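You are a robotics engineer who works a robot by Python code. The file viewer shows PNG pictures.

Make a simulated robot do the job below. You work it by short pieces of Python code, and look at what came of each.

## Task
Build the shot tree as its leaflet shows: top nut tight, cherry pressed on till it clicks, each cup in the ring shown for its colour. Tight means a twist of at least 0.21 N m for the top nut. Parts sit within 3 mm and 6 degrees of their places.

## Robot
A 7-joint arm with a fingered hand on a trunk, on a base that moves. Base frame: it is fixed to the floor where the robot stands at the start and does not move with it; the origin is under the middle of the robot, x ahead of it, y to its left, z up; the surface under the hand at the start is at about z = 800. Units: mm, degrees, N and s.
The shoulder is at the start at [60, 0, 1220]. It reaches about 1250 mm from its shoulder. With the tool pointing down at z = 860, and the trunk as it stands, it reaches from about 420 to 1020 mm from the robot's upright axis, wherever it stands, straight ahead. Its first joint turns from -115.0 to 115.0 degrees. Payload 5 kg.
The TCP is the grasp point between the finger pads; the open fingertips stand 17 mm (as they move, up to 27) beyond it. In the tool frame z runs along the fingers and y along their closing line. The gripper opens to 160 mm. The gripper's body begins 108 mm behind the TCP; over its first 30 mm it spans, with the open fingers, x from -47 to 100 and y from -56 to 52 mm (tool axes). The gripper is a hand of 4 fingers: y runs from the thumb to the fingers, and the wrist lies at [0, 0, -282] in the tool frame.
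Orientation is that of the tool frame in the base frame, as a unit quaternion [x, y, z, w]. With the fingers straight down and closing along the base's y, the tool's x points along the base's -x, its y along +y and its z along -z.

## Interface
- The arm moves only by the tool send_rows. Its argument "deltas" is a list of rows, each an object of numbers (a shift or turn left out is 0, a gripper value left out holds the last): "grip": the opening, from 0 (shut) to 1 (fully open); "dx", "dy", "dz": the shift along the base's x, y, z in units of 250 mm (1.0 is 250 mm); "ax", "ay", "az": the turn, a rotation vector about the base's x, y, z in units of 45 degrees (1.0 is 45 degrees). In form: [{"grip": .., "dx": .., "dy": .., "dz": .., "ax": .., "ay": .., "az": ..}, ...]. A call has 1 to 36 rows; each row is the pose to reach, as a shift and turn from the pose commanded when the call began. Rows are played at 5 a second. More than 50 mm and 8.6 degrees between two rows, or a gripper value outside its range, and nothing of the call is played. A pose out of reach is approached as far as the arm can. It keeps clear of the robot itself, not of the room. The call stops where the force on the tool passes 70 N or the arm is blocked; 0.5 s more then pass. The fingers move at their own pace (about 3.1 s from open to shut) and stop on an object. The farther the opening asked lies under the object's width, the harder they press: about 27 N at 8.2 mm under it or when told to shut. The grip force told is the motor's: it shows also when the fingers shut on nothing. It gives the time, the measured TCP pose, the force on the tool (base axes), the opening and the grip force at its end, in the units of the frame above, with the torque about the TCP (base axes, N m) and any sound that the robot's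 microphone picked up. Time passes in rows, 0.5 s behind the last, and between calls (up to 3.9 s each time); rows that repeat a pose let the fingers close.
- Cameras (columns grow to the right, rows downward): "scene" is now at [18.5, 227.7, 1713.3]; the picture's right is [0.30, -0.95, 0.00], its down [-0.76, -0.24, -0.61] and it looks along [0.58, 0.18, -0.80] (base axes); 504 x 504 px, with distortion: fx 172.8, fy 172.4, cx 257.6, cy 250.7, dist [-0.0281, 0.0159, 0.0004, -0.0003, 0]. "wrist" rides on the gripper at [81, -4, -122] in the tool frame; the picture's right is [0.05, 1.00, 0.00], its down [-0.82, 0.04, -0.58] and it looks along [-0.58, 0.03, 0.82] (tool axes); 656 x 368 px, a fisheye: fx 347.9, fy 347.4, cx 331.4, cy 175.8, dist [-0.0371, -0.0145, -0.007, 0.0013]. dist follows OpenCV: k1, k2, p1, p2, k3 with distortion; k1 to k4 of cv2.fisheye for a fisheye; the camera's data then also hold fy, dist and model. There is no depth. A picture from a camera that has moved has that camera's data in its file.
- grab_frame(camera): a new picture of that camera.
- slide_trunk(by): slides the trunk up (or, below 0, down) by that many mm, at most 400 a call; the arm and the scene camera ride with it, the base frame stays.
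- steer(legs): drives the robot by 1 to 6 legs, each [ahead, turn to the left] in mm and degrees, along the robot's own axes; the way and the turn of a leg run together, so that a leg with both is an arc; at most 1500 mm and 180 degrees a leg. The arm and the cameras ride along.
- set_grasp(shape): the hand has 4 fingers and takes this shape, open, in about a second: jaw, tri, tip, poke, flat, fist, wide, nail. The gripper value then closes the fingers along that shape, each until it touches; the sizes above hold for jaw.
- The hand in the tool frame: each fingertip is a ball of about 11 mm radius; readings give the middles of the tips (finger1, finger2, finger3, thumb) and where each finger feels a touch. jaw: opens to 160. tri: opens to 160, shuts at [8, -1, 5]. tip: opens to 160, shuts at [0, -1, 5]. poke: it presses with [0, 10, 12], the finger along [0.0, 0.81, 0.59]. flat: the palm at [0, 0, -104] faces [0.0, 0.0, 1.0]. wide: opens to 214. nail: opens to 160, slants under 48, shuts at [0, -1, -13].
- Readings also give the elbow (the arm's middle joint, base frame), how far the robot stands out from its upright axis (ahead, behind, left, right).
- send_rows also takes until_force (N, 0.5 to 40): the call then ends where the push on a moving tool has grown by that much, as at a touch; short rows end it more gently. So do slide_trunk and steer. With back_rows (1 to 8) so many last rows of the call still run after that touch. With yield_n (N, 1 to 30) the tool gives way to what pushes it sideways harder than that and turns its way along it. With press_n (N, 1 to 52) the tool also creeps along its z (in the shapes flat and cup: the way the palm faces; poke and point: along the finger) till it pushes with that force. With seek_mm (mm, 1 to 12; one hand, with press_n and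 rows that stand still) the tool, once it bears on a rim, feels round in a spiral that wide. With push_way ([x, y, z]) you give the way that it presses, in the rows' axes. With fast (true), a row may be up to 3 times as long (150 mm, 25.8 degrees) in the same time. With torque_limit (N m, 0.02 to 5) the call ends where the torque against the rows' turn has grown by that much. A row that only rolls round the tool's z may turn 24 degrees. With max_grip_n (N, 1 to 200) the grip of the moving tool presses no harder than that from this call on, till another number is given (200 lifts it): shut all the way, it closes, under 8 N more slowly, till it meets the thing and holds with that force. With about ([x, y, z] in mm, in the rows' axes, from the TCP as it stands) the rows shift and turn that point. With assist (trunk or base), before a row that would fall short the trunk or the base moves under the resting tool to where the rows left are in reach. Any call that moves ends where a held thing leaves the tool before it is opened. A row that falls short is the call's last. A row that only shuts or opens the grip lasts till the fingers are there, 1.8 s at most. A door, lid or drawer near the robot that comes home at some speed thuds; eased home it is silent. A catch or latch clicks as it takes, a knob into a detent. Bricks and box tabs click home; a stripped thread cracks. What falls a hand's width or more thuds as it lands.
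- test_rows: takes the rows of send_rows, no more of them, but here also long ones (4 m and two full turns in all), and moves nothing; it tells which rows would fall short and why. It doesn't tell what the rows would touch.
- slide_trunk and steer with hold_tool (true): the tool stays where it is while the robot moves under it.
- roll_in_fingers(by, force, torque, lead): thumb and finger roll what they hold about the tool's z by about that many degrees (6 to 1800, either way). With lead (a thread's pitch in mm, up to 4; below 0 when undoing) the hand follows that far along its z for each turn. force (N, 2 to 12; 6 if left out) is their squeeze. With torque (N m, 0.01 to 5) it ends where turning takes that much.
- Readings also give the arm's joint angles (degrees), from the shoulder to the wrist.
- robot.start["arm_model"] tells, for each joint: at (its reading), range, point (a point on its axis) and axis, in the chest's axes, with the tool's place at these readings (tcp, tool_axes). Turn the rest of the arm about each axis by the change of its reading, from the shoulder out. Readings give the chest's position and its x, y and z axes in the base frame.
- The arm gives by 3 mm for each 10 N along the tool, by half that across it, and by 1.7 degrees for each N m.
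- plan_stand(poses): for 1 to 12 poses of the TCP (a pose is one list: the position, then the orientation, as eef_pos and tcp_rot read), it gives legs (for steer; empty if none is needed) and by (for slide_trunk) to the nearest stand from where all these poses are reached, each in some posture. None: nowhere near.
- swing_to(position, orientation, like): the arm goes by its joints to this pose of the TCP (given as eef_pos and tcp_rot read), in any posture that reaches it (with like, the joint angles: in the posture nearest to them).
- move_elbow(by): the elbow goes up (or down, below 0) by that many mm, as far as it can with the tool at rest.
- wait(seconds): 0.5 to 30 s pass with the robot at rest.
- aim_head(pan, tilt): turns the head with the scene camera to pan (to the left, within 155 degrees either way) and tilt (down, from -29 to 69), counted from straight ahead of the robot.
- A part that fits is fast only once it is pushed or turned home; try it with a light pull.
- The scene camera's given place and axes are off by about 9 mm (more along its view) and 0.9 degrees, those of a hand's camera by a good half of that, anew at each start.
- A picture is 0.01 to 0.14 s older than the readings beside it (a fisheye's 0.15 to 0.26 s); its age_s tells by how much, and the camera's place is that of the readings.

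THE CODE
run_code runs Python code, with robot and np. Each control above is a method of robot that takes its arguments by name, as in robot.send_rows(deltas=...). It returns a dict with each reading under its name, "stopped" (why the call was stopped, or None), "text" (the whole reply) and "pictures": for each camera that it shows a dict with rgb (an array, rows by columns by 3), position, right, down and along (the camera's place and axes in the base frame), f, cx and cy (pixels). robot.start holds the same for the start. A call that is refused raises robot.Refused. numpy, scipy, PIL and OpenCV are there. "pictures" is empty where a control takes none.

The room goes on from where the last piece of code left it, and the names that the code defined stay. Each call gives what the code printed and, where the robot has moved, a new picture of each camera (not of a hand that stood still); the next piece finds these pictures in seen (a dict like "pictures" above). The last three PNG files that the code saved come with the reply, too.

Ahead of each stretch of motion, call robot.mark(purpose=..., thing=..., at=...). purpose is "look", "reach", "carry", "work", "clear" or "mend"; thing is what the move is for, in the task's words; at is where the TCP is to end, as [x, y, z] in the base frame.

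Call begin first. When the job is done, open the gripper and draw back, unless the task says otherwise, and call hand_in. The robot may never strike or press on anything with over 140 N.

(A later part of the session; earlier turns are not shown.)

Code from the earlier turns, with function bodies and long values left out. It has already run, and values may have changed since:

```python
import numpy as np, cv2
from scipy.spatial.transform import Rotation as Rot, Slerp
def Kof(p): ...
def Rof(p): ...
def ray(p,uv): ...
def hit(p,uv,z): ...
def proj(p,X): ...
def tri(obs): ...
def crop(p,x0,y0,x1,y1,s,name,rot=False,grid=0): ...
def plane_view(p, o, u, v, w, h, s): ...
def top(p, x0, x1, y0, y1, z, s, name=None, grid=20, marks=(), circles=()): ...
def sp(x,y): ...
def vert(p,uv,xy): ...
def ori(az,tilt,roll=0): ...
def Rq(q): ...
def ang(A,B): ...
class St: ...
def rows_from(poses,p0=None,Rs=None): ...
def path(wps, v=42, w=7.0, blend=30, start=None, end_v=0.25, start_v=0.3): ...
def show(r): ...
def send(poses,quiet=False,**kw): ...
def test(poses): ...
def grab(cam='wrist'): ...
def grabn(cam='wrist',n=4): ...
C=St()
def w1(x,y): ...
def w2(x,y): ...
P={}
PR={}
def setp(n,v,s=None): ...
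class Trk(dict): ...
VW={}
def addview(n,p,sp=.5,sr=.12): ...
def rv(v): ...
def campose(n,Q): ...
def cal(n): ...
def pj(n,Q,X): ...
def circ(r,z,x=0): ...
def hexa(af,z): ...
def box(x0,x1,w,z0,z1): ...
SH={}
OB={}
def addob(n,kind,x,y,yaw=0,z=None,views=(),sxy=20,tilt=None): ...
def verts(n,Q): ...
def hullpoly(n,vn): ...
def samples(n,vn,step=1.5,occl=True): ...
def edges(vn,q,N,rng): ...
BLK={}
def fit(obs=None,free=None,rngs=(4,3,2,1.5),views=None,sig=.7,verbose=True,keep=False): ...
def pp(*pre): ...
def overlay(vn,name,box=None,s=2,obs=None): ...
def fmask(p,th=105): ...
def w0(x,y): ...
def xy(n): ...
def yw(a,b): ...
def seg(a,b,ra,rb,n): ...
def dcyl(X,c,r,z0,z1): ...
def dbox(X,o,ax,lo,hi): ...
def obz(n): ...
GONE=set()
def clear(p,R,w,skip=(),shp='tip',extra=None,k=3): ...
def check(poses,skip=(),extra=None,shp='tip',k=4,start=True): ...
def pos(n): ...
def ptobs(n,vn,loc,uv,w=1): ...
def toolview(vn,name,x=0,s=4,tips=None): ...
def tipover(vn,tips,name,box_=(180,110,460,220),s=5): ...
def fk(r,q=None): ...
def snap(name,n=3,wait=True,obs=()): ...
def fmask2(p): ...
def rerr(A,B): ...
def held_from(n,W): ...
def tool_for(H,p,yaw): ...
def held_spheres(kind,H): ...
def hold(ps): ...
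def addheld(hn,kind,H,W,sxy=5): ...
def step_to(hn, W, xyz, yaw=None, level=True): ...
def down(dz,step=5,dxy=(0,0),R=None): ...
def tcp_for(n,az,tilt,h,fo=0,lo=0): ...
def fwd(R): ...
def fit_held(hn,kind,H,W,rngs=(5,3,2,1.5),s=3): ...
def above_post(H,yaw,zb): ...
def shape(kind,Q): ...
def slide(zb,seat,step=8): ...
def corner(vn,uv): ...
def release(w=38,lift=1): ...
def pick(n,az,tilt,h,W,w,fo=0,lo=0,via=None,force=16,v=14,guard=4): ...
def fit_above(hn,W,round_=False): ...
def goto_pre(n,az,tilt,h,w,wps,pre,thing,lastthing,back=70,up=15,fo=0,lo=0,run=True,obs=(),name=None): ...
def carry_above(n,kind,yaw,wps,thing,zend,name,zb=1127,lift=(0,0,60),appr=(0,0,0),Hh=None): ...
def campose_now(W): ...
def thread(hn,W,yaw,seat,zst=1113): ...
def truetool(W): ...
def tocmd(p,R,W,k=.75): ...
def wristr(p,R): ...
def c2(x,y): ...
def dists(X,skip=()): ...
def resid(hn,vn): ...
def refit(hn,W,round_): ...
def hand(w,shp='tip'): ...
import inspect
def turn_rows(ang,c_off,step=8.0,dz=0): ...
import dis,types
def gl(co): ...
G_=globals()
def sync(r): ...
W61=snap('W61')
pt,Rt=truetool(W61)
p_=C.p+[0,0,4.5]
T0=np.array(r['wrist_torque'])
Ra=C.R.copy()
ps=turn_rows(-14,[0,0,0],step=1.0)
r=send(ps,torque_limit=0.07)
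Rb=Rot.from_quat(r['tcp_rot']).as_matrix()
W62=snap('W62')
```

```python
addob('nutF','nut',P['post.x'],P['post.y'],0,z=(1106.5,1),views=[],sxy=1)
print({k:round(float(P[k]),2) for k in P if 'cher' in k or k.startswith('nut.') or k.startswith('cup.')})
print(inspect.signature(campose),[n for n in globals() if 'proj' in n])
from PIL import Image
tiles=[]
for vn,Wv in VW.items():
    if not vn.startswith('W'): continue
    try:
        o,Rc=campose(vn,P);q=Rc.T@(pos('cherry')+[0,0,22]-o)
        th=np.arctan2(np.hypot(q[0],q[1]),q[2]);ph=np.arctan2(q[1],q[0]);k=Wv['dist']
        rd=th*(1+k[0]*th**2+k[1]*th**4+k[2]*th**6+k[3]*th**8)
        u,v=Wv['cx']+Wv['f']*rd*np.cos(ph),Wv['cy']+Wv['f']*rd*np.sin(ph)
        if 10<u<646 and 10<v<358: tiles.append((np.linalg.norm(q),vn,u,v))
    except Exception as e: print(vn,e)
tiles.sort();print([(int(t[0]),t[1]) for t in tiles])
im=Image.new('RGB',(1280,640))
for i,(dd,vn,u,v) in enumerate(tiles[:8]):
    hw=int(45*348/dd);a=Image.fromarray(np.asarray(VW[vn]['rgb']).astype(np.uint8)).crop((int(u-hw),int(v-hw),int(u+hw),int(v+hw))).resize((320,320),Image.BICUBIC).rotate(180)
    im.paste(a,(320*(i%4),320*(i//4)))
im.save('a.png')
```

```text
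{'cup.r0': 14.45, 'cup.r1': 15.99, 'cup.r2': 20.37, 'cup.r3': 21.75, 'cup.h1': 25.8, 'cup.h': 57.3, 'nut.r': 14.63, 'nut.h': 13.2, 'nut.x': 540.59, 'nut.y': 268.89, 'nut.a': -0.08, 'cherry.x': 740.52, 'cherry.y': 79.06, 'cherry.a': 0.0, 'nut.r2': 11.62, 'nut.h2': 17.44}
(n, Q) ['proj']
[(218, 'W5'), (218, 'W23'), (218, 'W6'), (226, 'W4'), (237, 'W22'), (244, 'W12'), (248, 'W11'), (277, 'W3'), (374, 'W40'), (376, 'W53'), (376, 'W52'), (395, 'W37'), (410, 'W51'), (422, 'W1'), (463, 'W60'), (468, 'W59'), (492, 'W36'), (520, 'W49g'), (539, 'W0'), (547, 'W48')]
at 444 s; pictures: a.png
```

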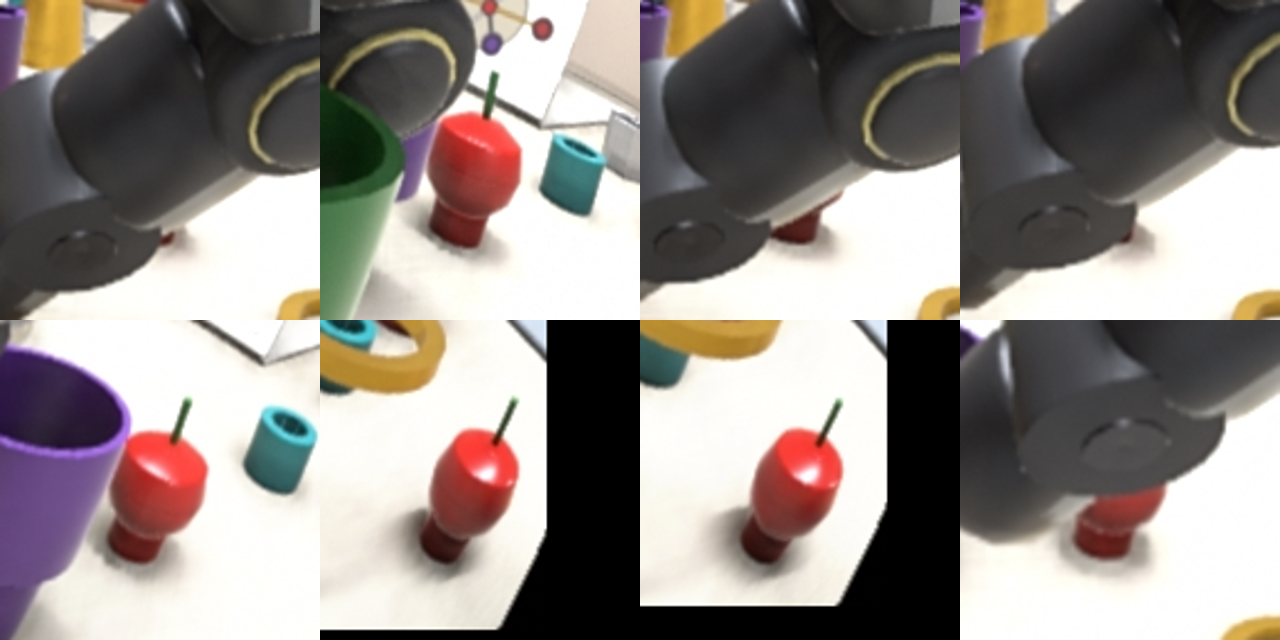

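```python
def consts(co):
    o=[]
    for c in co.co_consts:
        if isinstance(c,types.CodeType): o+=consts(c)
        else: o.append(c)
    return o
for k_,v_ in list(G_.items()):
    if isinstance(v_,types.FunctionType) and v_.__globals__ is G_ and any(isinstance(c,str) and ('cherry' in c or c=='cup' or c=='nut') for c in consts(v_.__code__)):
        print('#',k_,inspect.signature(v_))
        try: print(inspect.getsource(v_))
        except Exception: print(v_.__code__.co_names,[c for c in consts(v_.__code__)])
print(type(SH), SH if len(str(SH))<1500 else str(SH)[:1500])
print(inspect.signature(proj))
print([k_ for k_,v_ in G_.items() if isinstance(v_,types.FunctionType) and v_.__globals__ is G_])
```

```text
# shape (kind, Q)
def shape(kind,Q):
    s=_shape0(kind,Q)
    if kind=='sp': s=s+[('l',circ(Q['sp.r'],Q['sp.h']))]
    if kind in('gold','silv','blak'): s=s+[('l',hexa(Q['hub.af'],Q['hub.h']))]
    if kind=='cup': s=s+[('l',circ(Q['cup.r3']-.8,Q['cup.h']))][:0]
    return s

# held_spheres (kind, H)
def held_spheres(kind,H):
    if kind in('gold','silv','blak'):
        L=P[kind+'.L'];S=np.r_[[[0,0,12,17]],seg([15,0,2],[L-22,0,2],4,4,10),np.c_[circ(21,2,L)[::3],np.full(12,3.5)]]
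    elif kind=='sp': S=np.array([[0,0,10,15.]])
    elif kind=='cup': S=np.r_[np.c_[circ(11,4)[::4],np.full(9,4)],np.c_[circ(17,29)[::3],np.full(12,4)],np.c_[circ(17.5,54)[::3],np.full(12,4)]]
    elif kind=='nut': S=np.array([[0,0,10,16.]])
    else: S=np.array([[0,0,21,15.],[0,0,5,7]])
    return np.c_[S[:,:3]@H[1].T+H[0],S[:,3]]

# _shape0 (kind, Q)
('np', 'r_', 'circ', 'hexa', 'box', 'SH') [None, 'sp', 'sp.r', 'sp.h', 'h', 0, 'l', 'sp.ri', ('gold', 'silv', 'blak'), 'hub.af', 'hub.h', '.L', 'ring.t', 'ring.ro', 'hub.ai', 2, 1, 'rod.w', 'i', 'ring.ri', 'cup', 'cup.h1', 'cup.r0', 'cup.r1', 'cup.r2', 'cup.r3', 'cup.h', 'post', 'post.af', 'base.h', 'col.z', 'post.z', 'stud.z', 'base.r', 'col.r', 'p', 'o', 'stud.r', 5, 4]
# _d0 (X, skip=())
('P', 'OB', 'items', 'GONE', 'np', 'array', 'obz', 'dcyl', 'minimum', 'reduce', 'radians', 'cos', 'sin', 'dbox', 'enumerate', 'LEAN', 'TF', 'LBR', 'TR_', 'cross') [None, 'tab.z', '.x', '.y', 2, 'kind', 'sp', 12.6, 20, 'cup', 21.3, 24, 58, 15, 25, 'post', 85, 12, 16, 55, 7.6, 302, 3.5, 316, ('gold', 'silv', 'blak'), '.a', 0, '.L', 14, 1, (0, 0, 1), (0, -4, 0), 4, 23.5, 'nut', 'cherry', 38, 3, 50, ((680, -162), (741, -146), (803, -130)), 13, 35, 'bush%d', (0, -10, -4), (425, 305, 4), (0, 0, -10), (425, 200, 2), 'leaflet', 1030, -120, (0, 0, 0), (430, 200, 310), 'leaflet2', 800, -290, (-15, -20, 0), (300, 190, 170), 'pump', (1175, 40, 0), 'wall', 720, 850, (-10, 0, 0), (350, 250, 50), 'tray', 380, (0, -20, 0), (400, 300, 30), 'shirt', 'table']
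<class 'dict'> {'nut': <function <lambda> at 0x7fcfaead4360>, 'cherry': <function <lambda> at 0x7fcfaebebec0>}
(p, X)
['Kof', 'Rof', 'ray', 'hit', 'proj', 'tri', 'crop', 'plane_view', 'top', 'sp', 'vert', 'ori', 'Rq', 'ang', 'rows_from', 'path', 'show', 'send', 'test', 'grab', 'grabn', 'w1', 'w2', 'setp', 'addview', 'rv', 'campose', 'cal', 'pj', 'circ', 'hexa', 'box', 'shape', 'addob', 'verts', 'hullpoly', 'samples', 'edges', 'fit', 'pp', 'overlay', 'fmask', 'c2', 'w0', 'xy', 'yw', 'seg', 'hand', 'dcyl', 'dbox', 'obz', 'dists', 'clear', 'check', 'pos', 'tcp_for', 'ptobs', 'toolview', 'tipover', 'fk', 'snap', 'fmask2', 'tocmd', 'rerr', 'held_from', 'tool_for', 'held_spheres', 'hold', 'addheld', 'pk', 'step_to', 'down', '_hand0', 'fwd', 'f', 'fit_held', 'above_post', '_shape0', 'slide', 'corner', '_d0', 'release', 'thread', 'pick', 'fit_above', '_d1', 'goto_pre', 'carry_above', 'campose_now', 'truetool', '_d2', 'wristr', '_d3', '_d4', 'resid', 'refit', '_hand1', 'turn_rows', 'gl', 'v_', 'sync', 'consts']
at 444 s; pictures: none, as the robot has not moved
```

```python
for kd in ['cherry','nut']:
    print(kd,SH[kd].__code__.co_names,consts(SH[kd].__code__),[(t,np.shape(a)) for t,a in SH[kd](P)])
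print([(t,np.shape(a),np.unique(np.round(a[:,2],1))) for t,a in shape('cup',P)])
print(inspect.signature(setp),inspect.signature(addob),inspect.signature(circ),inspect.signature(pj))
print(PR.get('cup.r0'),PR.get('cherry.x'))
for vn in ['W23','W22','W12']:
    X=pos('cherry')+np.array([[0,0,22.]]);u,v=proj(cal(vn),X)[0]
    hw=42;print(vn,u,v)
crop(VW['W23'],int(proj(cal('W23'),X)[0][0]-45),int(proj(cal('W23'),X)[0][1]-45),int(proj(cal('W23'),X)[0][0]+45),int(proj(cal('W23'),X)[0][1]+55),9,'a.png')
```

```text
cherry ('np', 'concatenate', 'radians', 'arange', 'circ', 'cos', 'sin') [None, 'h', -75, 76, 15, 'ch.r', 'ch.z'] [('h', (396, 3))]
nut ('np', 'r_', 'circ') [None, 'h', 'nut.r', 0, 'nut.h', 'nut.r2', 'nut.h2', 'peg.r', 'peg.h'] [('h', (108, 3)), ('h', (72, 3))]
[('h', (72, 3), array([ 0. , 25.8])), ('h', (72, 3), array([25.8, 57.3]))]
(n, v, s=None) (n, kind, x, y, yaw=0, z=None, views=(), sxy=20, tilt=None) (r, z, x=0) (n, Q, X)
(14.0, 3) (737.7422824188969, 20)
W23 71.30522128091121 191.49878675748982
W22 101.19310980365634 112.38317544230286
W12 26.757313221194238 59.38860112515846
at 444 s; pictures: a.png
```

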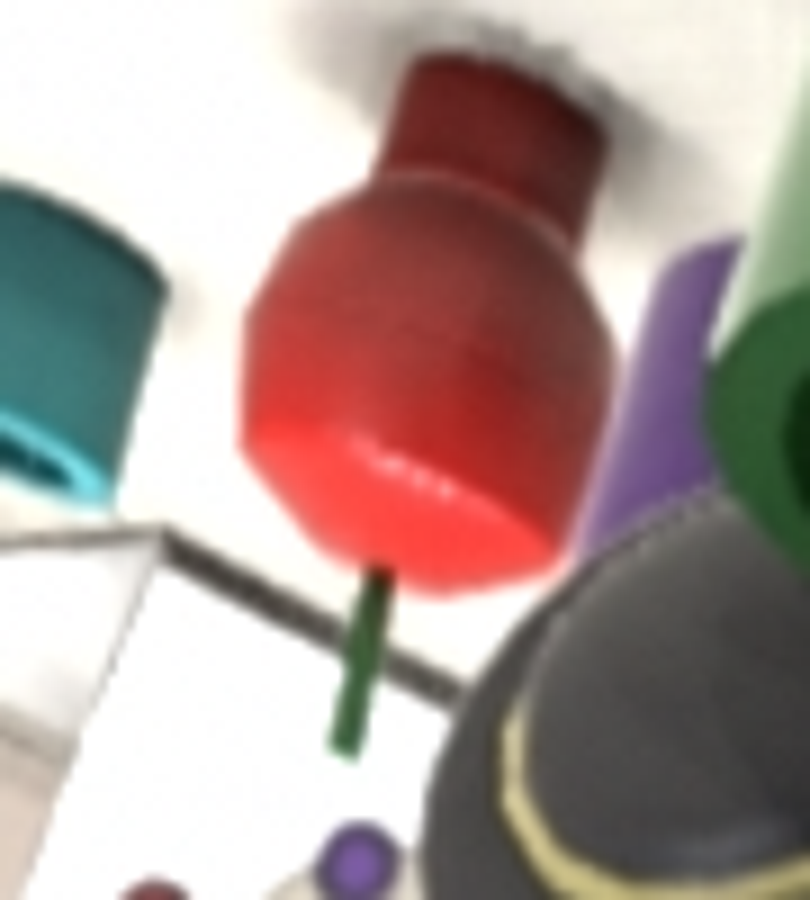

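```python
for k_,v_,s_ in [('ch.r0',7.5,1.5),('ch.h0',11,1.0),('ch.r1',11,1.5),('ch.h1',14,1.5),('ch.r2',13.7,1.5),('ch.h2',22,1.5),('ch.r3',12,1.5),('ch.h3',30,1.5),('ch.r4',5,1.5),('ch.h4',35,1.5)]: setp(k_,v_,s_)
SH['cherry']=lambda Q:[('h',np.r_[circ(Q['ch.r0'],0),circ(Q['ch.r0'],Q['ch.h0']+1)]),('h',np.r_[circ(Q['ch.r0'],Q['ch.h0']),circ(Q['ch.r1'],Q['ch.h1']),circ(Q['ch.r2'],Q['ch.h2']),circ(Q['ch.r3'],Q['ch.h3']),circ(Q['ch.r4'],Q['ch.h4'])])]
oldv=list(OB['cherry']['views'])
for key in [k_ for k_ in BLK if k_[0]=='cherry']: del BLK[key]
OB['cherry']['views']=['W23','W22','W12','W11','W1','W60']
fit(['cherry'],free=lambda k:k.startswith('ch.') or k.startswith('cherry.'),rngs=(5,4,3,2,1.5,1.5))
pp('ch.','cherry')
ims=[]
for vn in ['W23','W22','W12','W60']:
    u,v=proj(cal(vn),pos('cherry')+np.array([[0,0,22.]]))[0];u=max(u,45);v=max(v,45)
    overlay(vn,'t.png',box=(int(u-45),int(v-45),int(u+45),int(v+45)),s=5,obs=['cherry']);ims.append(Image.open('t.png').convert('RGB').copy())
im=Image.new('RGB',(900,900))
for i,a in enumerate(ims): im.paste(a,(450*(i%2),450*(i//2)))
im.save('t.png')
```

```text
cherry/W23 0.73 cherry/W22 0.66 cherry/W12 0.62 cherry/W11 0.28 cherry/W1 0.28 cherry/W60 0.46

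cherry.x=740.39(0.09) cherry.y=79.05(0.08)
at 444 s; pictures: t.png
```

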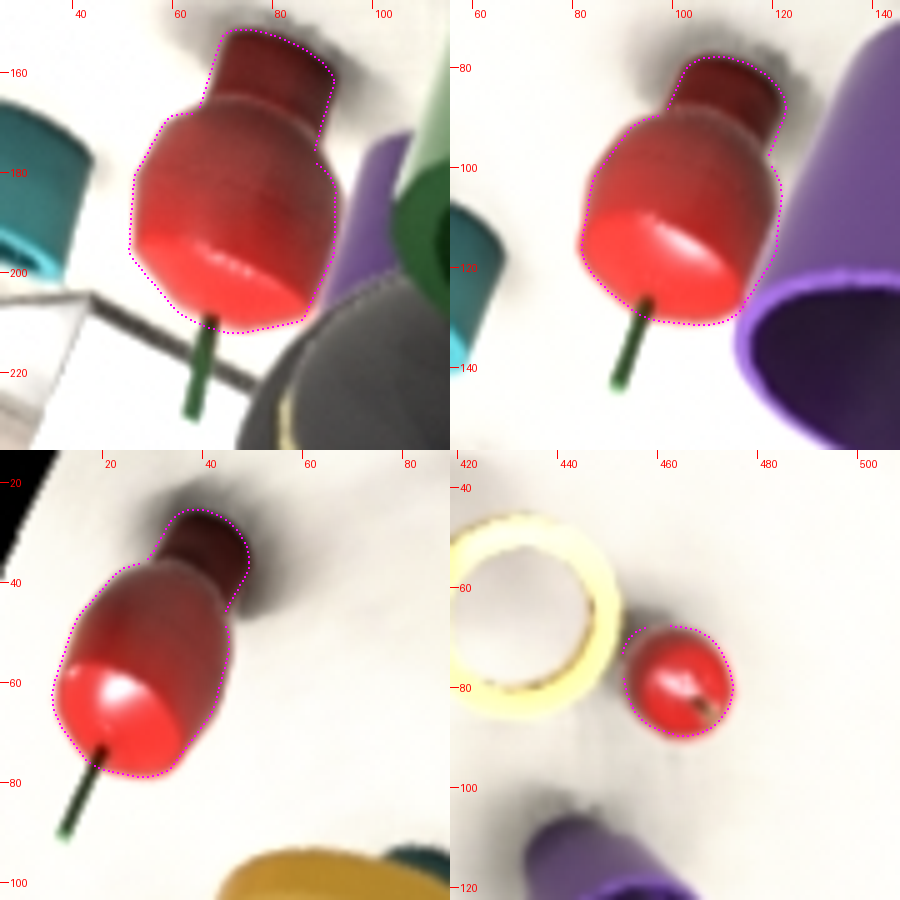

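```python
print({k:round(float(P[k]),2) for k in P if k.startswith('ch.')})
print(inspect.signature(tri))
def tri2(obs):
    A=np.zeros((3,3));b=np.zeros(3)
    for vn,u,v in obs:
        c=cal(vn);o=np.array(c['position']);w=ray(c,u,v);w=np.ravel(w)/np.linalg.norm(w);M=np.eye(3)-np.outer(w,w);A+=M;b+=M@o
    return np.linalg.solve(A,b)
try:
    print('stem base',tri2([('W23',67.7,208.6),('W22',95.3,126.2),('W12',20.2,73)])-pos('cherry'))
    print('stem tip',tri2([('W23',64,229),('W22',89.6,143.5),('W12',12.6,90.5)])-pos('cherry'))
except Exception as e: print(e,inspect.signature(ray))
res=[]
for az in range(-180,180,15):
    for tilt in (0,10,20,30):
        pg,Rg=tcp_for('cherry',az,tilt,23)
        c=clear(pg,Rg,42,skip=('cherry','table'),shp='tip',k=2);c2_=clear(pg,Rg,26,skip=('cherry','table'),shp='grip',k=1)
        res.append((min(c[0][0],c2_[0][0]),az,tilt,c[0],c2_[0]))
res.sort(key=lambda x:-x[0])
for x in res[:22]: print(x)
print(fwd(C.R))
```

```text
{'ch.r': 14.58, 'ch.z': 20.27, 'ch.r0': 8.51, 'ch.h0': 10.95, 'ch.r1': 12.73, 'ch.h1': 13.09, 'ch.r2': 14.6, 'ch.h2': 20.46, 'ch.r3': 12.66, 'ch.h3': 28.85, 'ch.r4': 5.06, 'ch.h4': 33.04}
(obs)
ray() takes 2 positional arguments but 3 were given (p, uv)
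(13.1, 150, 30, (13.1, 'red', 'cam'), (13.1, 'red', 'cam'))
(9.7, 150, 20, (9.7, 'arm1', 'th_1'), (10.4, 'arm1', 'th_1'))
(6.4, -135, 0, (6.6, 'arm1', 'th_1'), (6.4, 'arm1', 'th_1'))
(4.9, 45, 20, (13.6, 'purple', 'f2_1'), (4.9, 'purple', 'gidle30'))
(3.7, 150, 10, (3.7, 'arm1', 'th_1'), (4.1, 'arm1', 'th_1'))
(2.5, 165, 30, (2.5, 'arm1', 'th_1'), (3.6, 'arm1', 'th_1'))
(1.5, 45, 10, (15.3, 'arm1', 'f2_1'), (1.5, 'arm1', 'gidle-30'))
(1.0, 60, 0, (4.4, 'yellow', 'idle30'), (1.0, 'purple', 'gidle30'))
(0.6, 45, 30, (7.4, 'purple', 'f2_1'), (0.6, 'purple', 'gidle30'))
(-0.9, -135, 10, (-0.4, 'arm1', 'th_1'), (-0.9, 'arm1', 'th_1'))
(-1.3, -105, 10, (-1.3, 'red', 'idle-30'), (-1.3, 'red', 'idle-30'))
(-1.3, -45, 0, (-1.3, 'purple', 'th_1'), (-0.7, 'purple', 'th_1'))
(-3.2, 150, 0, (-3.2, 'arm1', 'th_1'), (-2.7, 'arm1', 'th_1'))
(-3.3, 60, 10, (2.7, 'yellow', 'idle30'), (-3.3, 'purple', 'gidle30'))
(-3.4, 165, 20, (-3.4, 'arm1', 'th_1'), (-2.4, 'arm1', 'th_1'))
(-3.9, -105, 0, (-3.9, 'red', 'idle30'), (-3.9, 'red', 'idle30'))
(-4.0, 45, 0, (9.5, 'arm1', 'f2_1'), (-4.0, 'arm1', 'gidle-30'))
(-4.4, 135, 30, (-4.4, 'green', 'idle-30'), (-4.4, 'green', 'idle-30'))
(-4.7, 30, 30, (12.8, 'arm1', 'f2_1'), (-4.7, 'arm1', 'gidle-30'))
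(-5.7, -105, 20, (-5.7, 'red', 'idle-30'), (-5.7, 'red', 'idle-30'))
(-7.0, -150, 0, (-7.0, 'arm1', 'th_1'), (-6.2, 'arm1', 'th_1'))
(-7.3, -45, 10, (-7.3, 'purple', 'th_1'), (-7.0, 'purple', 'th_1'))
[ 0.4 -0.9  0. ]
at 444 s; pictures: none, as the robot has not moved
```

```python
print('stem base',tri([(cal('W23'),(67.7,208.6)),(cal('W22'),(95.3,126.2)),(cal('W12'),(20.2,73))]),pos('cherry'))
print('stem tip',tri([(cal('W23'),(64,229)),(cal('W22'),(89.6,143.5)),(cal('W12'),(12.6,90.5))]))
res=[]
for az in list(range(21,66,3))+list(range(129,175,3))+list(range(-150,-95,4))+list(range(-70,-20,4)):
    for tilt in (-20,-10,0,10,20,25,30,35,40,50):
        pg,Rg=tcp_for('cherry',az,tilt,22)
        c=clear(pg,Rg,42,skip=('cherry',),shp='tip',k=3);c2_=clear(pg,Rg,27,skip=('cherry',),shp='grip',k=3)
        f_=lambda c:min([x for x in c if not(x[1]=='table' and x[2] in('th_0','f2_0'))])
        res.append((min(f_(c)[0],f_(c2_)[0]),az,tilt,f_(c),f_(c2_)))
res.sort(key=lambda x:-x[0])
for x in res[:30]: print(x)
```

```text
stem base (array([740.7,  79.2, 834.5]), [array([-0.6, -0.2]), array([0.6, 0.2]), array([-0. ,  0.1])]) [740.4  79.1 801.9]
stem tip (array([740.7,  79.6, 847.1]), [array([-0.9,  0.1]), array([0.5, 0.4]), array([ 0.2, -0.5])])
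(6.0, -134, 0, (6.0, 'red', 'idle30'), (6.0, 'red', 'idle30'))
(5.3, 60, -10, (6.8, 'yellow', 'idle30'), (5.3, 'arm1', 'gidle-30'))
(5.3, 147, 10, (6.4, 'arm1', 'th_1'), (5.3, 'table', 'gidle30'))
(5.3, -142, -10, (7.1, 'arm1', 'th_1'), (5.3, 'table', 'gidle-30'))
(5.3, -138, -10, (10.6, 'arm1', 'th_1'), (5.3, 'table', 'gidle-30'))
(5.3, -134, -10, (10.7, 'red', 'idle30'), (5.3, 'table', 'gidle-30'))
(5.1, 54, 0, (11.9, 'yellow', 'idle30'), (5.1, 'arm1', 'gidle-30'))
(4.3, 48, 10, (16.8, 'purple', 'f2_1'), (4.3, 'arm1', 'gidle-30'))
(4.1, 51, 10, (14.0, 'purple', 'f2_1'), (4.1, 'purple', 'gidle30'))
(3.8, 150, 10, (3.8, 'arm1', 'th_1'), (4.1, 'arm1', 'th_1'))
(3.8, -138, 0, (3.9, 'arm1', 'th_1'), (3.8, 'arm1', 'th_1'))
(3.8, -46, -10, (3.8, 'purple', 'th_1'), (4.6, 'purple', 'th_1'))
(3.7, -146, -10, (3.7, 'arm1', 'th_1'), (3.9, 'arm1', 'th_1'))
(3.4, 57, 0, (7.6, 'yellow', 'idle30'), (3.4, 'purple', 'gidle30'))
(2.3, 57, -10, (10.6, 'yellow', 'idle30'), (2.3, 'arm1', 'gidle-30'))
(2.3, 63, -10, (4.2, 'yellow', 'idle30'), (2.3, 'purple', 'gidle30'))
(2.3, -42, -10, (7.2, 'purple', 'th_1'), (2.3, 'arm1', 'gidle30'))
(2.2, 51, 0, (15.1, 'arm1', 'f2_1'), (2.2, 'arm1', 'gidle-30'))
(1.8, -130, -10, (1.8, 'red', 'idle30'), (1.8, 'red', 'idle30'))
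(1.4, 54, 10, (9.4, 'yellow', 'idle30'), (1.4, 'purple', 'gidle30'))
(1.1, 45, 10, (15.6, 'arm1', 'f2_1'), (1.1, 'arm1', 'gidle-30'))
(1.1, 153, 10, (1.1, 'arm1', 'th_1'), (1.5, 'arm1', 'th_1'))
(0.9, 144, 10, (0.9, 'green', 'idle-30'), (0.9, 'green', 'idle-30'))
(0.5, 60, 0, (4.4, 'yellow', 'idle30'), (0.5, 'purple', 'gidle30'))
(0.4, -50, -10, (0.4, 'purple', 'th_1'), (1.3, 'purple', 'th_1'))
(0.2, 42, 20, (16.3, 'purple', 'f2_1'), (0.2, 'table', 'gidle30'))
(0.2, 45, 20, (13.4, 'purple', 'f2_1'), (0.2, 'table', 'gidle30'))
(0.2, 48, 20, (10.4, 'purple', 'f2_1'), (0.2, 'table', 'gidle30'))
(0.2, 63, -20, (6.7, 'yellow', 'idle30'), (0.2, 'table', 'gidle-30'))
(0.2, 144, 20, (5.1, 'green', 'idle-30'), (0.2, 'table', 'gidle30'))
at 444 s; pictures: none, as the robot has not moved
```

```python
def azof(R): return np.degrees(np.arctan2(R[1,1],R[0,1]))-90
print('az now',azof(C.R),C.r['joint angles'] if 'joint angles' in C.r else list(C.r.keys()))
def worst(p,R,w,shp,skip):
    c=clear(p,R,w,skip=skip,shp=shp,k=3)
    return min([x for x in c if not(x[1]=='table' and x[2] in('th_0','f2_0'))])
for az,tilt in [(39,20),(42,20),(45,20),(42,25),(45,25),(39,30),(42,30),(144,25),(147,20),(147,25),(150,25),(147,30),(150,30),(153,35)]:
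    pg,Rg=tcp_for('cherry',az,tilt,22);out=[]
    for nm,dirv in [('vert',np.array([0,0,1.])),('axis',-Rg[:,2])]:
        o=min(worst(pg+dirv*s_,Rg,42,'tip',('cherry',)) for s_ in range(0,120,8))
        g=min(worst(pg+dirv*s_,Rg,27,'grip',('cherry',)) for s_ in range(16,120,8))
        out.append((nm,o,g))
    print(az,tilt,out)
```

```text
az now -205.43365267047017 [-55.3, 25.8, -36.6, 108.5, 18.2, 51.8, 125.6]
39 20 [('vert', (8.7, 'arm1', 'f2_0'), (3.2, 'arm1', 'gidle-30')), ('axis', (11.5, 'purple', 'f2_0'), (5.8, 'arm1', 'gidle-30'))]
42 20 [('vert', (10.3, 'arm1', 'f2_0'), (6.3, 'arm1', 'gidle-30')), ('axis', (9.8, 'purple', 'f2_0'), (9.1, 'arm1', 'gidle-30'))]
45 20 [('vert', (11.9, 'arm1', 'f2_0'), (9.5, 'arm1', 'gidle-30')), ('axis', (8.2, 'purple', 'f2_0'), (8.0, 'purple', 'f2_0'))]
42 25 [('vert', (10.3, 'arm1', 'f2_0'), (7.6, 'arm1', 'gidle-30')), ('axis', (5.7, 'purple', 'f2_0'), (5.6, 'purple', 'f2_0'))]
45 25 [('vert', (10.2, 'purple', 'f2_1'), (9.7, 'purple', 'gidle30')), ('axis', (4.1, 'purple', 'f2_0'), (3.9, 'purple', 'f2_0'))]
39 30 [('vert', (8.6, 'arm1', 'f2_0'), (6.0, 'arm1', 'gidle-30')), ('axis', (3.4, 'purple', 'f2_0'), (2.7, 'purple', 'f2_0'))]
42 30 [('vert', (10.2, 'arm1', 'f2_0'), (9.1, 'arm1', 'gidle-30')), ('axis', (1.6, 'purple', 'f2_0'), (1.4, 'purple', 'f2_0'))]
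144 25 [('vert', (7.5, 'green', 'idle-30'), (10.4, 'green', 'idle-30')), ('axis', (7.5, 'green', 'idle-30'), (12.3, 'table', 'gidle30'))]
147 20 [('vert', (7.9, 'arm1', 'th_0'), (11.1, 'arm1', 'th_0')), ('axis', (10.9, 'green', 'idle-30'), (15.3, 'table', 'gidle30'))]
147 25 [('vert', (8.0, 'arm1', 'th_0'), (11.9, 'arm1', 'th_0')), ('axis', (13.4, 'green', 'idle-30'), (12.3, 'table', 'gidle30'))]
150 25 [('vert', (6.5, 'arm1', 'th_0'), (10.4, 'arm1', 'th_0')), ('axis', (12.9, 'arm1', 'th_1'), (12.3, 'table', 'gidle30'))]
147 30 [('vert', (8.1, 'arm1', 'th_0'), (11.5, 'table', 'gidle30')), ('axis', (12.1, 'red', 'cam'), (9.4, 'table', 'gidle30'))]
150 30 [('vert', (6.6, 'arm1', 'th_0'), (11.0, 'arm1', 'th_0')), ('axis', (12.1, 'red', 'cam'), (9.4, 'table', 'gidle30'))]
153 35 [('vert', (-0.1, 'red', 'cam'), (9.3, 'table', 'gidle30')), ('axis', (-0.1, 'red', 'cam'), (6.4, 'table', 'gidle30'))]
at 444 s; pictures: none, as the robot has not moved
```

```python
def go_pre(n,az,tilt,h,w,wps,pre,thing,lastthing,relw=38,run=True,obs=(),name=None,skip=(),lift=1):
    pg,Rg=tcp_for(n,az,tilt,h);rel=release(relw,lift)
    pre=-Rg[:,2]*pre if np.isscalar(pre) else np.array(pre,float)
    pa=path([(np.array(x[0],float),C.R if x[1] is None else ori(*x[1]),x[2] if len(x)>2 else w) for x in wps]+[(pg+pre,Rg,w)],start=rel[-1],blend=60,v=42)
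    check(rel+pa,k=5,skip=skip);check(pa[3:],k=5,start=False);test((rel+pa)[:36]);check(path([(pg,Rg,w)],start=pa[-1],v=14),start=False,skip=(n,))
    if not run: return rel+pa
    robot.mark(purpose='clear',thing=lastthing,at=[float(x) for x in wps[0][0]]);r=send(rel,quiet=True)
    robot.mark(purpose='reach',thing=thing,at=[float(x) for x in pg]);r=send(pa)
    W=snap(name,obs=(n,)+tuple(obs))
    fit(rngs=(4,3,2,1.5),views=[name]);pp(name,n);print('bias',W['tcp']-W['cmd'],rerr(W['R'],W['cmdR']),C.r['elbow'])
    overlay(name,'a.png',s=2);return W
wps=[((712,258,1165),None,38),((775,120,1150),(152,10),42),((790,45,1020),(148,24),42)]
ps=go_pre('cherry',148,24,22,42,wps,75,'cherry','top nut',run=False)
print(len(ps))
```

```text
rows 16 clear [(-0.9, 'nutF', 'f2_0', 0), (3.2, 'arm6', 'f2_0', 0), (9.2, 'post', 'f2_0', 0), (23.8, 's5', 'f2_0', 0), (43.4, 'arm1', 'th_0', 15)]
rows 11 clear [(43.4, 'arm1', 'th_0', 9), (46.5, 'cherry', 'f2_0', 9), (52.4, 'purple', 'f2_0', 9), (57.4, 'nutF', 'th_0', 0), (69.8, 'arm6', 'th_0', 0)]
every row is in reach
fingertips at the last pose, as now bent (base frame): [[737.0, -33.0, 881.0], [753.0, 44.0, 892.0], [689.0, -8.0, 907.0], [777.0, 81.0, 894.0]]
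rows 8 clear [(10.1, 'table', 'f2_0', 6), (14.0, 'arm1', 'th_1', 6), (14.3, 'purple', 'f2_0', 6), (14.9, 'green', 'idle-30', 6)]
16
at 444 s; pictures: scene, wrist
```

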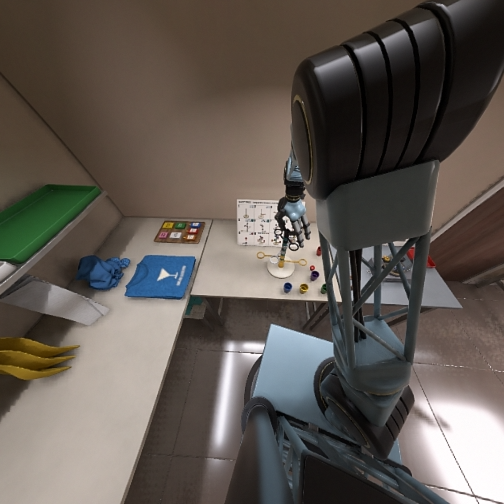

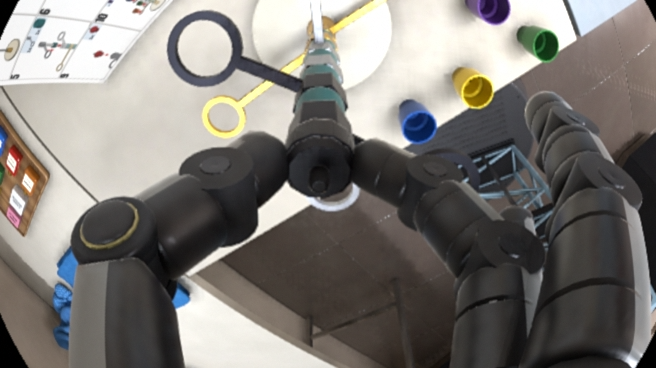

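```python
wps=[((714,261,1182),None,38),((775,120,1150),(152,10),42),((790,45,1020),(148,24),42)]
ps=go_pre('cherry',148,24,22,42,wps,75,'cherry','top nut',run=False)
for p_,R_,g_ in ps[:7]: print(p_,clear(p_,R_,g_,k=2))
W63=go_pre('cherry',148,24,22,42,wps,75,'cherry','top nut',name='W63',obs=('purple','green','yellow','arm1'))
```

```text
rows 17 clear [(-0.9, 'nutF', 'f2_0', 0), (3.2, 'arm6', 'f2_0', 0), (9.2, 'post', 'f2_0', 0), (23.8, 's5', 'f2_0', 0), (43.4, 'arm1', 'th_0', 16)]
rows 12 clear [(43.4, 'arm1', 'th_0', 10), (43.6, 'nutF', 'th_0', 0), (46.5, 'cherry', 'f2_0', 10), (52.4, 'purple', 'f2_0', 10), (61.1, 'post', 'th_0', 0)]
every row is in reach
fingertips at the last pose, as now bent (base frame): [[737.0, -33.0, 881.0], [753.0, 44.0, 892.0], [689.0, -8.0, 907.0], [777.0, 81.0, 894.0]]
rows 8 clear [(10.1, 'table', 'f2_0', 6), (14.0, 'arm1', 'th_1', 6), (14.3, 'purple', 'f2_0', 6), (14.9, 'green', 'idle-30', 6)]
[ 707.1  265.1 1120.2] [(3.7, 'nutF', 'f2_0'), (7.2, 'arm6', 'f2_0')]
[ 707.1  265.1 1120.7] [(3.7, 'nutF', 'f2_0'), (7.5, 'arm6', 'f2_0')]
[ 708.4  264.3 1132.4] [(3.9, 'nutF', 'f2_0'), (15.7, 'arm6', 'f2_0')]
[ 711.3  262.5 1157.6] [(14.8, 'nutF', 'f2_0'), (32.5, 'post', 'f2_0')]
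[ 720.2  246.4 1177.2] [(32.3, 'nutF', 'th_0'), (49.2, 'post', 'th_0')]
[ 735.1  212.3 1170.9] [(37.2, 'nutF', 'th_0'), (55.0, 'post', 'th_0')]
[ 750.4  176.9 1162.9] [(61.3, 'nutF', 'th_0'), (75.3, 'arm6', 'th_0')]
rows 17 clear [(-0.9, 'nutF', 'f2_0', 0), (3.2, 'arm6', 'f2_0', 0), (9.2, 'post', 'f2_0', 0), (23.8, 's5', 'f2_0', 0), (43.4, 'arm1', 'th_0', 16)]
rows 12 clear [(43.4, 'arm1', 'th_0', 10), (43.6, 'nutF', 'th_0', 0), (46.5, 'cherry', 'f2_0', 10), (52.4, 'purple', 'f2_0', 10), (61.1, 'post', 'th_0', 0)]
every row is in reach
fingertips at the last pose, as now bent (base frame): [[737.0, -33.0, 881.0], [753.0, 44.0, 892.0], [689.0, -8.0, 907.0], [777.0, 81.0, 894.0]]
rows 8 clear [(10.1, 'table', 'f2_0', 6), (14.0, 'arm1', 'th_1', 6), (14.3, 'purple', 'f2_0', 6), (14.9, 'green', 'idle-30', 6)]
t 449.7 pos [765.6  59.6 896.7] cmd [767.5  61.  897. ] dR 0.69 F [0.8, -0.1, -0.8] T [0.0, 0.03, 0.02] w 40.0 ff 0.1 stopped None
  q [-18.5, 52.9, -26.8, 96.6, 37.4, 63.3, 94.3] tips [[29.8, 125.5, -15.2], [0.0, 31.1, 7.0], [-29.6, 124.1, -15.0], [0.0, -32.9, 3.9]]
  > joints allow a turn about the tool's z of: [90.0, -340.0]
green/W63 0.58 yellow/W63 0.59 purple/W63 0.43 cherry/W63 0.38 arm1/W63 0.89
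W63.tx=0.04(0.35) W63.rx=-0.05(0.07) W63.ty=0.00(0.34) W63.ry=-0.01(0.08) W63.tz=0.32(0.34) W63.rz=-0.00(0.08)
cherry.x=740.35(0.21) cherry.y=78.87(0.22)
bias [-0.1 -2.3  2.1] [ 0.   0.3 -0.5] [565.7, 115.6, 1489.7]
at 450 s; pictures: scene, wrist, a.png
```

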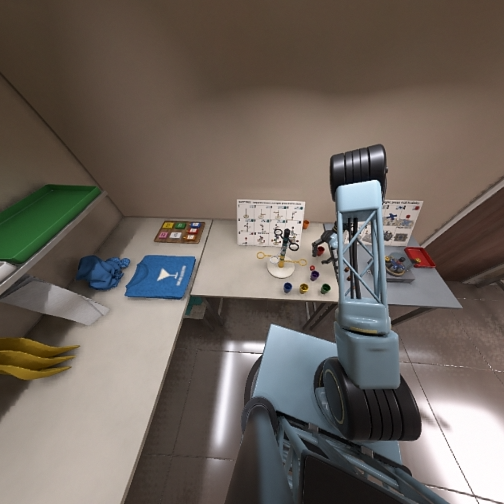

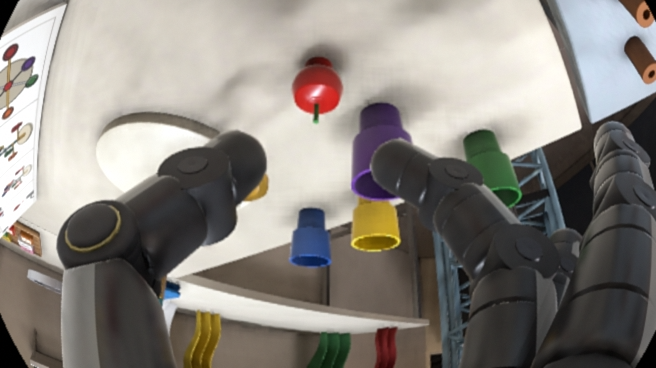

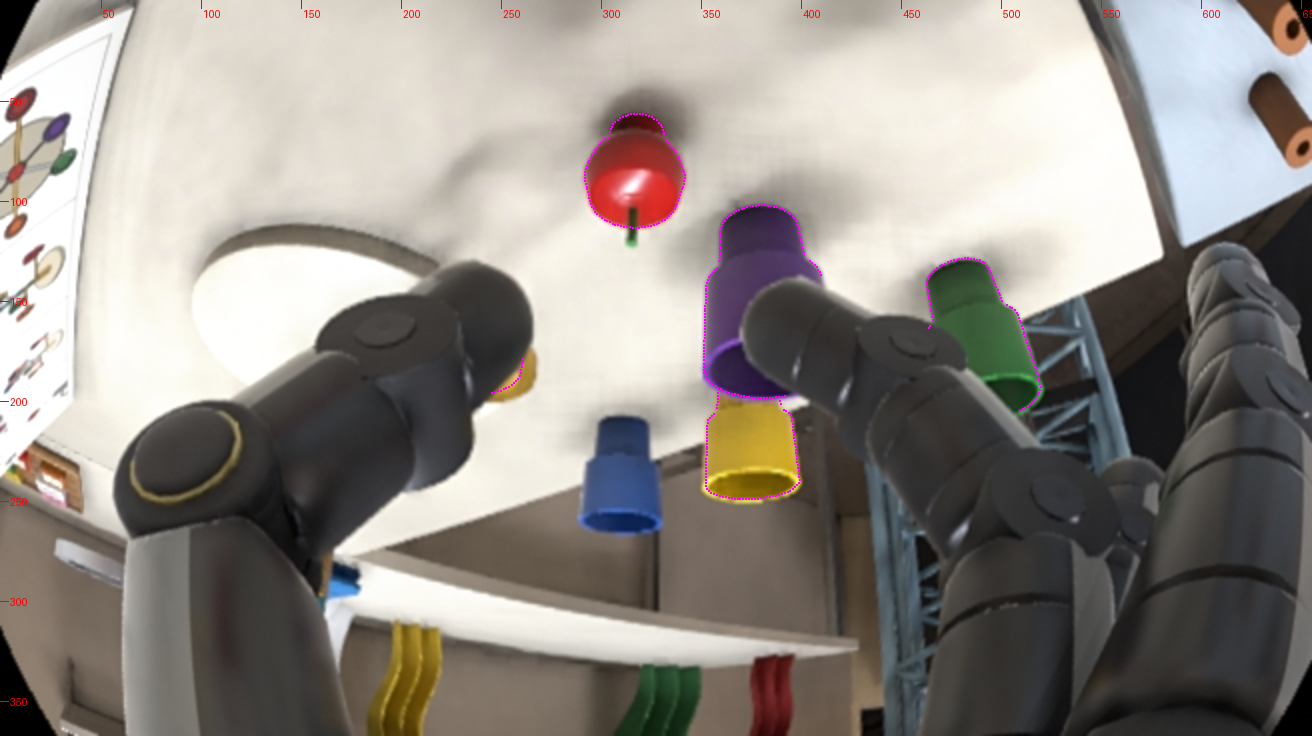

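```python
CUPS=[('red','arm1'),('orange','arm2'),('yellow','arm3'),('green','arm4'),('blue','arm5'),('purple','arm6')]
def ringc(a):
    L=P[OB[a]['kind']+'.L'];t=np.radians(P[a+'.a']);return np.array([P[a+'.x']+L*np.cos(t),P[a+'.y']+L*np.sin(t),P[a+'.z']+P['ring.t']])
print({a:ringc(a) for c,a in CUPS},P['ring.t'],P['ring.ri'],P['ring.ro'])
for c,a in CUPS:
    q=ringc(a);addob(c+'F','cup',q[0],q[1],0,z=(q[2]-25.8,1),views=[],sxy=2);GONE.add(c+'F')
addob('cherryF','cherry',P['post.x'],P['post.y'],0,z=(1124,1),views=[],sxy=1)
G0=set(GONE)
def setstate(i):
    GONE.clear();GONE.update(G0);GONE.add('cherry');GONE.discard('cherryF')
    for c,a in CUPS[:i]: GONE.add(c);GONE.discard(c+'F')
HC=45
import time;t0=time.time()
for i,(c,a) in enumerate(CUPS):
    setstate(i)
    for n in (c,c+'F'):
        for tilt in (10,25):
            row=[]
            for az in range(-180,180,20):
                pg,Rg=tcp_for(n,az,tilt,HC)
                sk=(c,c+'F')+((a,) if n!=c else ())
                m=min(clear(pg,Rg,56,skip=sk,shp='tip',k=1)[0][0],clear(pg,Rg,40,skip=sk,shp='grip',k=1)[0][0],clear(pg+[0,0,35],Rg,40,skip=sk,shp='grip',k=1)[0][0])
                row.append(int(m))
            print('%-8s %2d'%(n,tilt),' '.join('%4d'%x for x in row))
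print('           ',' '.join('%4d'%x for x in range(-180,180,20)),time.time()-t0)
GONE.clear();GONE.update(G0);GONE.add('cherryF')
```

```text
{'arm1': array([740.1, 144.8, 866.3]), 'arm2': array([676.8, 386.1, 910. ]), 'arm3': array([802.8, 238.3, 954.1]), 'arm4': array([611. , 292.2, 998.4]), 'arm5': array([ 760.5,  317.1, 1041.4]), 'arm6': array([ 653.7,  212.4, 1085.9])} 4.628745859424185 17.911623029414045 23.246419049371124
red      10   28   28   28   28   28   28   28    8   19   14   24    0    5   17   28   28   28   28
red      25   20   20   19   16   18   20   20    5   15   20   20    3    7   20   20   20   20   20
redF     10   21   26   23   15   -3  -11  -15  -10  -13  -18  -11   -1   32   29   18    9    9   10
redF     25    8    9   -8   -8  -26  -68  -51  -40  -28  -18  -17    2   35   23   16    1    1    8
orange   10  -58  -55  -54  -54  -69  -69  -69  -59  -34   -8    9   18    9    0   -8  -10  -32  -52
orange   25 -115 -119 -108  -84  -70  -69  -67  -54  -32   -9    9   15   11    6   -7  -29  -67  -97
orangeF  10  -19  -13    0  -11    1   28   32   16   12   24   25   18   10   -6  -11  -13  -10  -13
orangeF  25  -17  -19   -6   -7   15   42   45   24   10   11    7   -8   -8  -21  -51  -34  -12  -12
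yellow   10  -22  -11  -17   -9  -19    2    5   15  -12  -21  -12  -14   13   27   28   28   28    3
yellow   25  -26  -14  -45  -46  -30    4   11    6  -14  -21  -11  -11   16   20   20   20   20   -3
yellowF  10   15   -4  -10    0    6   12    0  -15  -18  -18  -12  -14  -20  -13  -11   21   46   36
yellowF  25   26    8   -9  -13   -1    3    0  -20  -36  -25  -15  -19  -17  -20   -8   24   50   42
green    10   28   28   28   28   18   -9  -25  -11  -19   11   28   28   28   28   28   17   12   17
green    25   20   20   20   20    8  -14  -26  -11  -11   14   20   20   20   20   20   19   11   11
greenF   10  -20  -12  -14  -19  -16  -11   -2   36   36   16   -3   -9    0    6   12    1  -15  -19
greenF   25  -23  -15  -20  -16  -20  -10    5   39   43   27    8   -8  -13   -1    2    0  -17  -18
blue     10  -17  -17  -19  -20  -19   -3    4   17    6   14   28   28   28   28   27   13    0  -11
blue     25  -44  -46  -28  -37  -23   -8    8    8    9   20   20   20   20   20   20   20    5  -24
blueF    10   10   32   37   35   26   17    0  -19   -8   -3  -10   -7   -6  -12  -24  -15  -18  -14
blueF    25   21   42   53   47   36   23   10  -10  -22  -16  -13  -13  -13  -16  -17  -16  -24   -4
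purple   10   18   28   28   28   19   -4  -27  -11  -26    0   28   28   28   28   28   21    5    3
purple   25    3   20   11    8  -30  -45  -29  -14  -20    2   20   20   20   20   20   20   11   -2
purpleF  10   13   29   27   26    3  -16  -13  -12  -14   11   35   52   46   34   20    0  -15   -7
purpleF  25   -4   14   14   12   -8  -14  -16  -18   -4   20   41   52   47   34   21    9   -8  -19
            -180 -160 -140 -120 -100  -80  -60  -40  -20    0   20   40   60   80  100  120  140  160 5.456048488616943
at 450 s; pictures: none, as the robot has not moved
```

```python
def plan_carry(n,az,tilt,h,lift,wps,endp,endaz,kind,skip=(),W=None):
    pg,Rg=tcp_for(n,az,tilt,h);H=(Rg.T@(pos(n)-pg),Rg.T)
    pe,Re=tool_for(H,endp,endaz-az)
    lift=-Rg[:,2]*lift if np.isscalar(lift) else np.array(lift,float)
    w=[(pg+lift,Rg,40)]+[(np.array(p,float),ori(a,tilt),40) for p,a in wps]+[(pe+[0,0,18],Re,40),(pe,Re,40)]
    pa=path(w,start=(pg,Rg,40),blend=45,v=40,w=7.5)
    wd={'cherry':26,'cup':40}[kind]
    check([(p,R,wd) for p,R,g in pa],skip=(n,)+tuple(skip),extra=held_spheres(kind,H),shp='grip',k=5,start=False)
    return pa,H
pa,Hc=plan_carry('cherry',148,24,22,70,[((790,70,1010),160),((765,150,1175),210)],[P['post.x'],P['post.y'],1143],260,'cherry')
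print(len(pa),Hc[0],pa[-1][0])
pg,Rg=tcp_for('cherry',148,24,22)
test([(pg,Rg,42)]+pa[:35])
pk_,Rk_=tocmd(pg,Rg,W63);print(pg,pk_)
```

```text
rows 21 clear [(9.5, 'nutF', 'held', 19), (17.0, 'table', 'held', 0), (19.0, 'arm1', 'th_0', 0), (20.7, 'purple', 'gidle-30', 0), (23.2, 'post', 'held', 19)]
21 [ 8.9 -1.  25.1] [ 708.   266.8 1169.6]
every row is in reach
fingertips at the last pose, as now bent (base frame): [[836.0, 277.0, 1172.0], [737.0, 258.0, 1164.0], [826.0, 223.0, 1196.0], [674.0, 271.0, 1166.0]]
[741.5  76.9 828.4] [741.8  78.6 826.4]
at 450 s; pictures: scene, wrist
```

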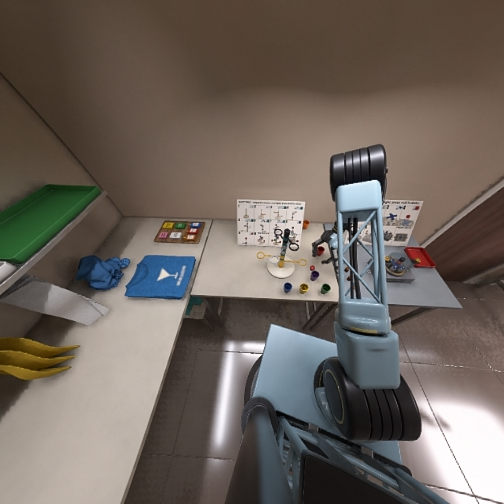

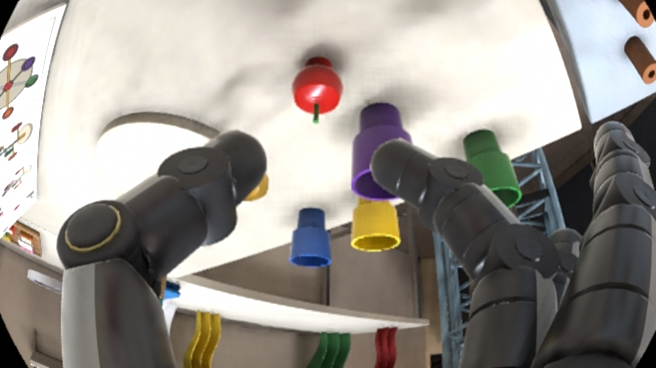

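```python
pg,Rg=tcp_for('cherry',148,24,22,0,-0.7);pc,Rc=tocmd(pg,Rg,W63)
r=send(path([(pc,Rc,42)],v=14,blend=10),until_force=4)
W64=snap('W64',obs=('cherry','purple'))
fit(rngs=(4,3,2,1.5),views=['W64']);pp('W64','cherry')
overlay('W64','a.png',box=(220,70,430,240),s=4)
Hc=held_from('cherry',W64);print('cherry base in tool',Hc[0],'ridge',Hc[0]+Hc[1]@[0,0,20.5])
```

```text
t 453.8 pos [740.5  79.  825.6] cmd [742.2  79.2 826.4] dR 0.56 F [-0.1, 0.0, -0.6] T [-0.02, 0.0, 0.05] w 40.0 ff 0.0 stopped None
  q [-19.5, 57.4, -24.5, 99.3, 41.4, 56.2, 91.5] tips [[29.8, 125.5, -15.2], [0.0, 31.1, 7.0], [-29.6, 124.1, -15.0], [0.0, -32.9, 3.9]]
  > joints allow a turn about the tool's z of: [90.0, -340.0]
purple/W64 0.48 cherry/W64 0.66
W64.tx=-0.99(0.31) W64.rx=0.05(0.10) W64.ty=-0.46(0.29) W64.ry=-0.08(0.10) W64.tz=-0.08(0.35) W64.rz=-0.04(0.10)
cherry.x=740.21(0.19) cherry.y=78.59(0.20)
cherry base in tool [ 9.1  0.8 22.7] ridge [0.9 0.8 3.9]
at 454 s; pictures: scene, wrist, a.png
```

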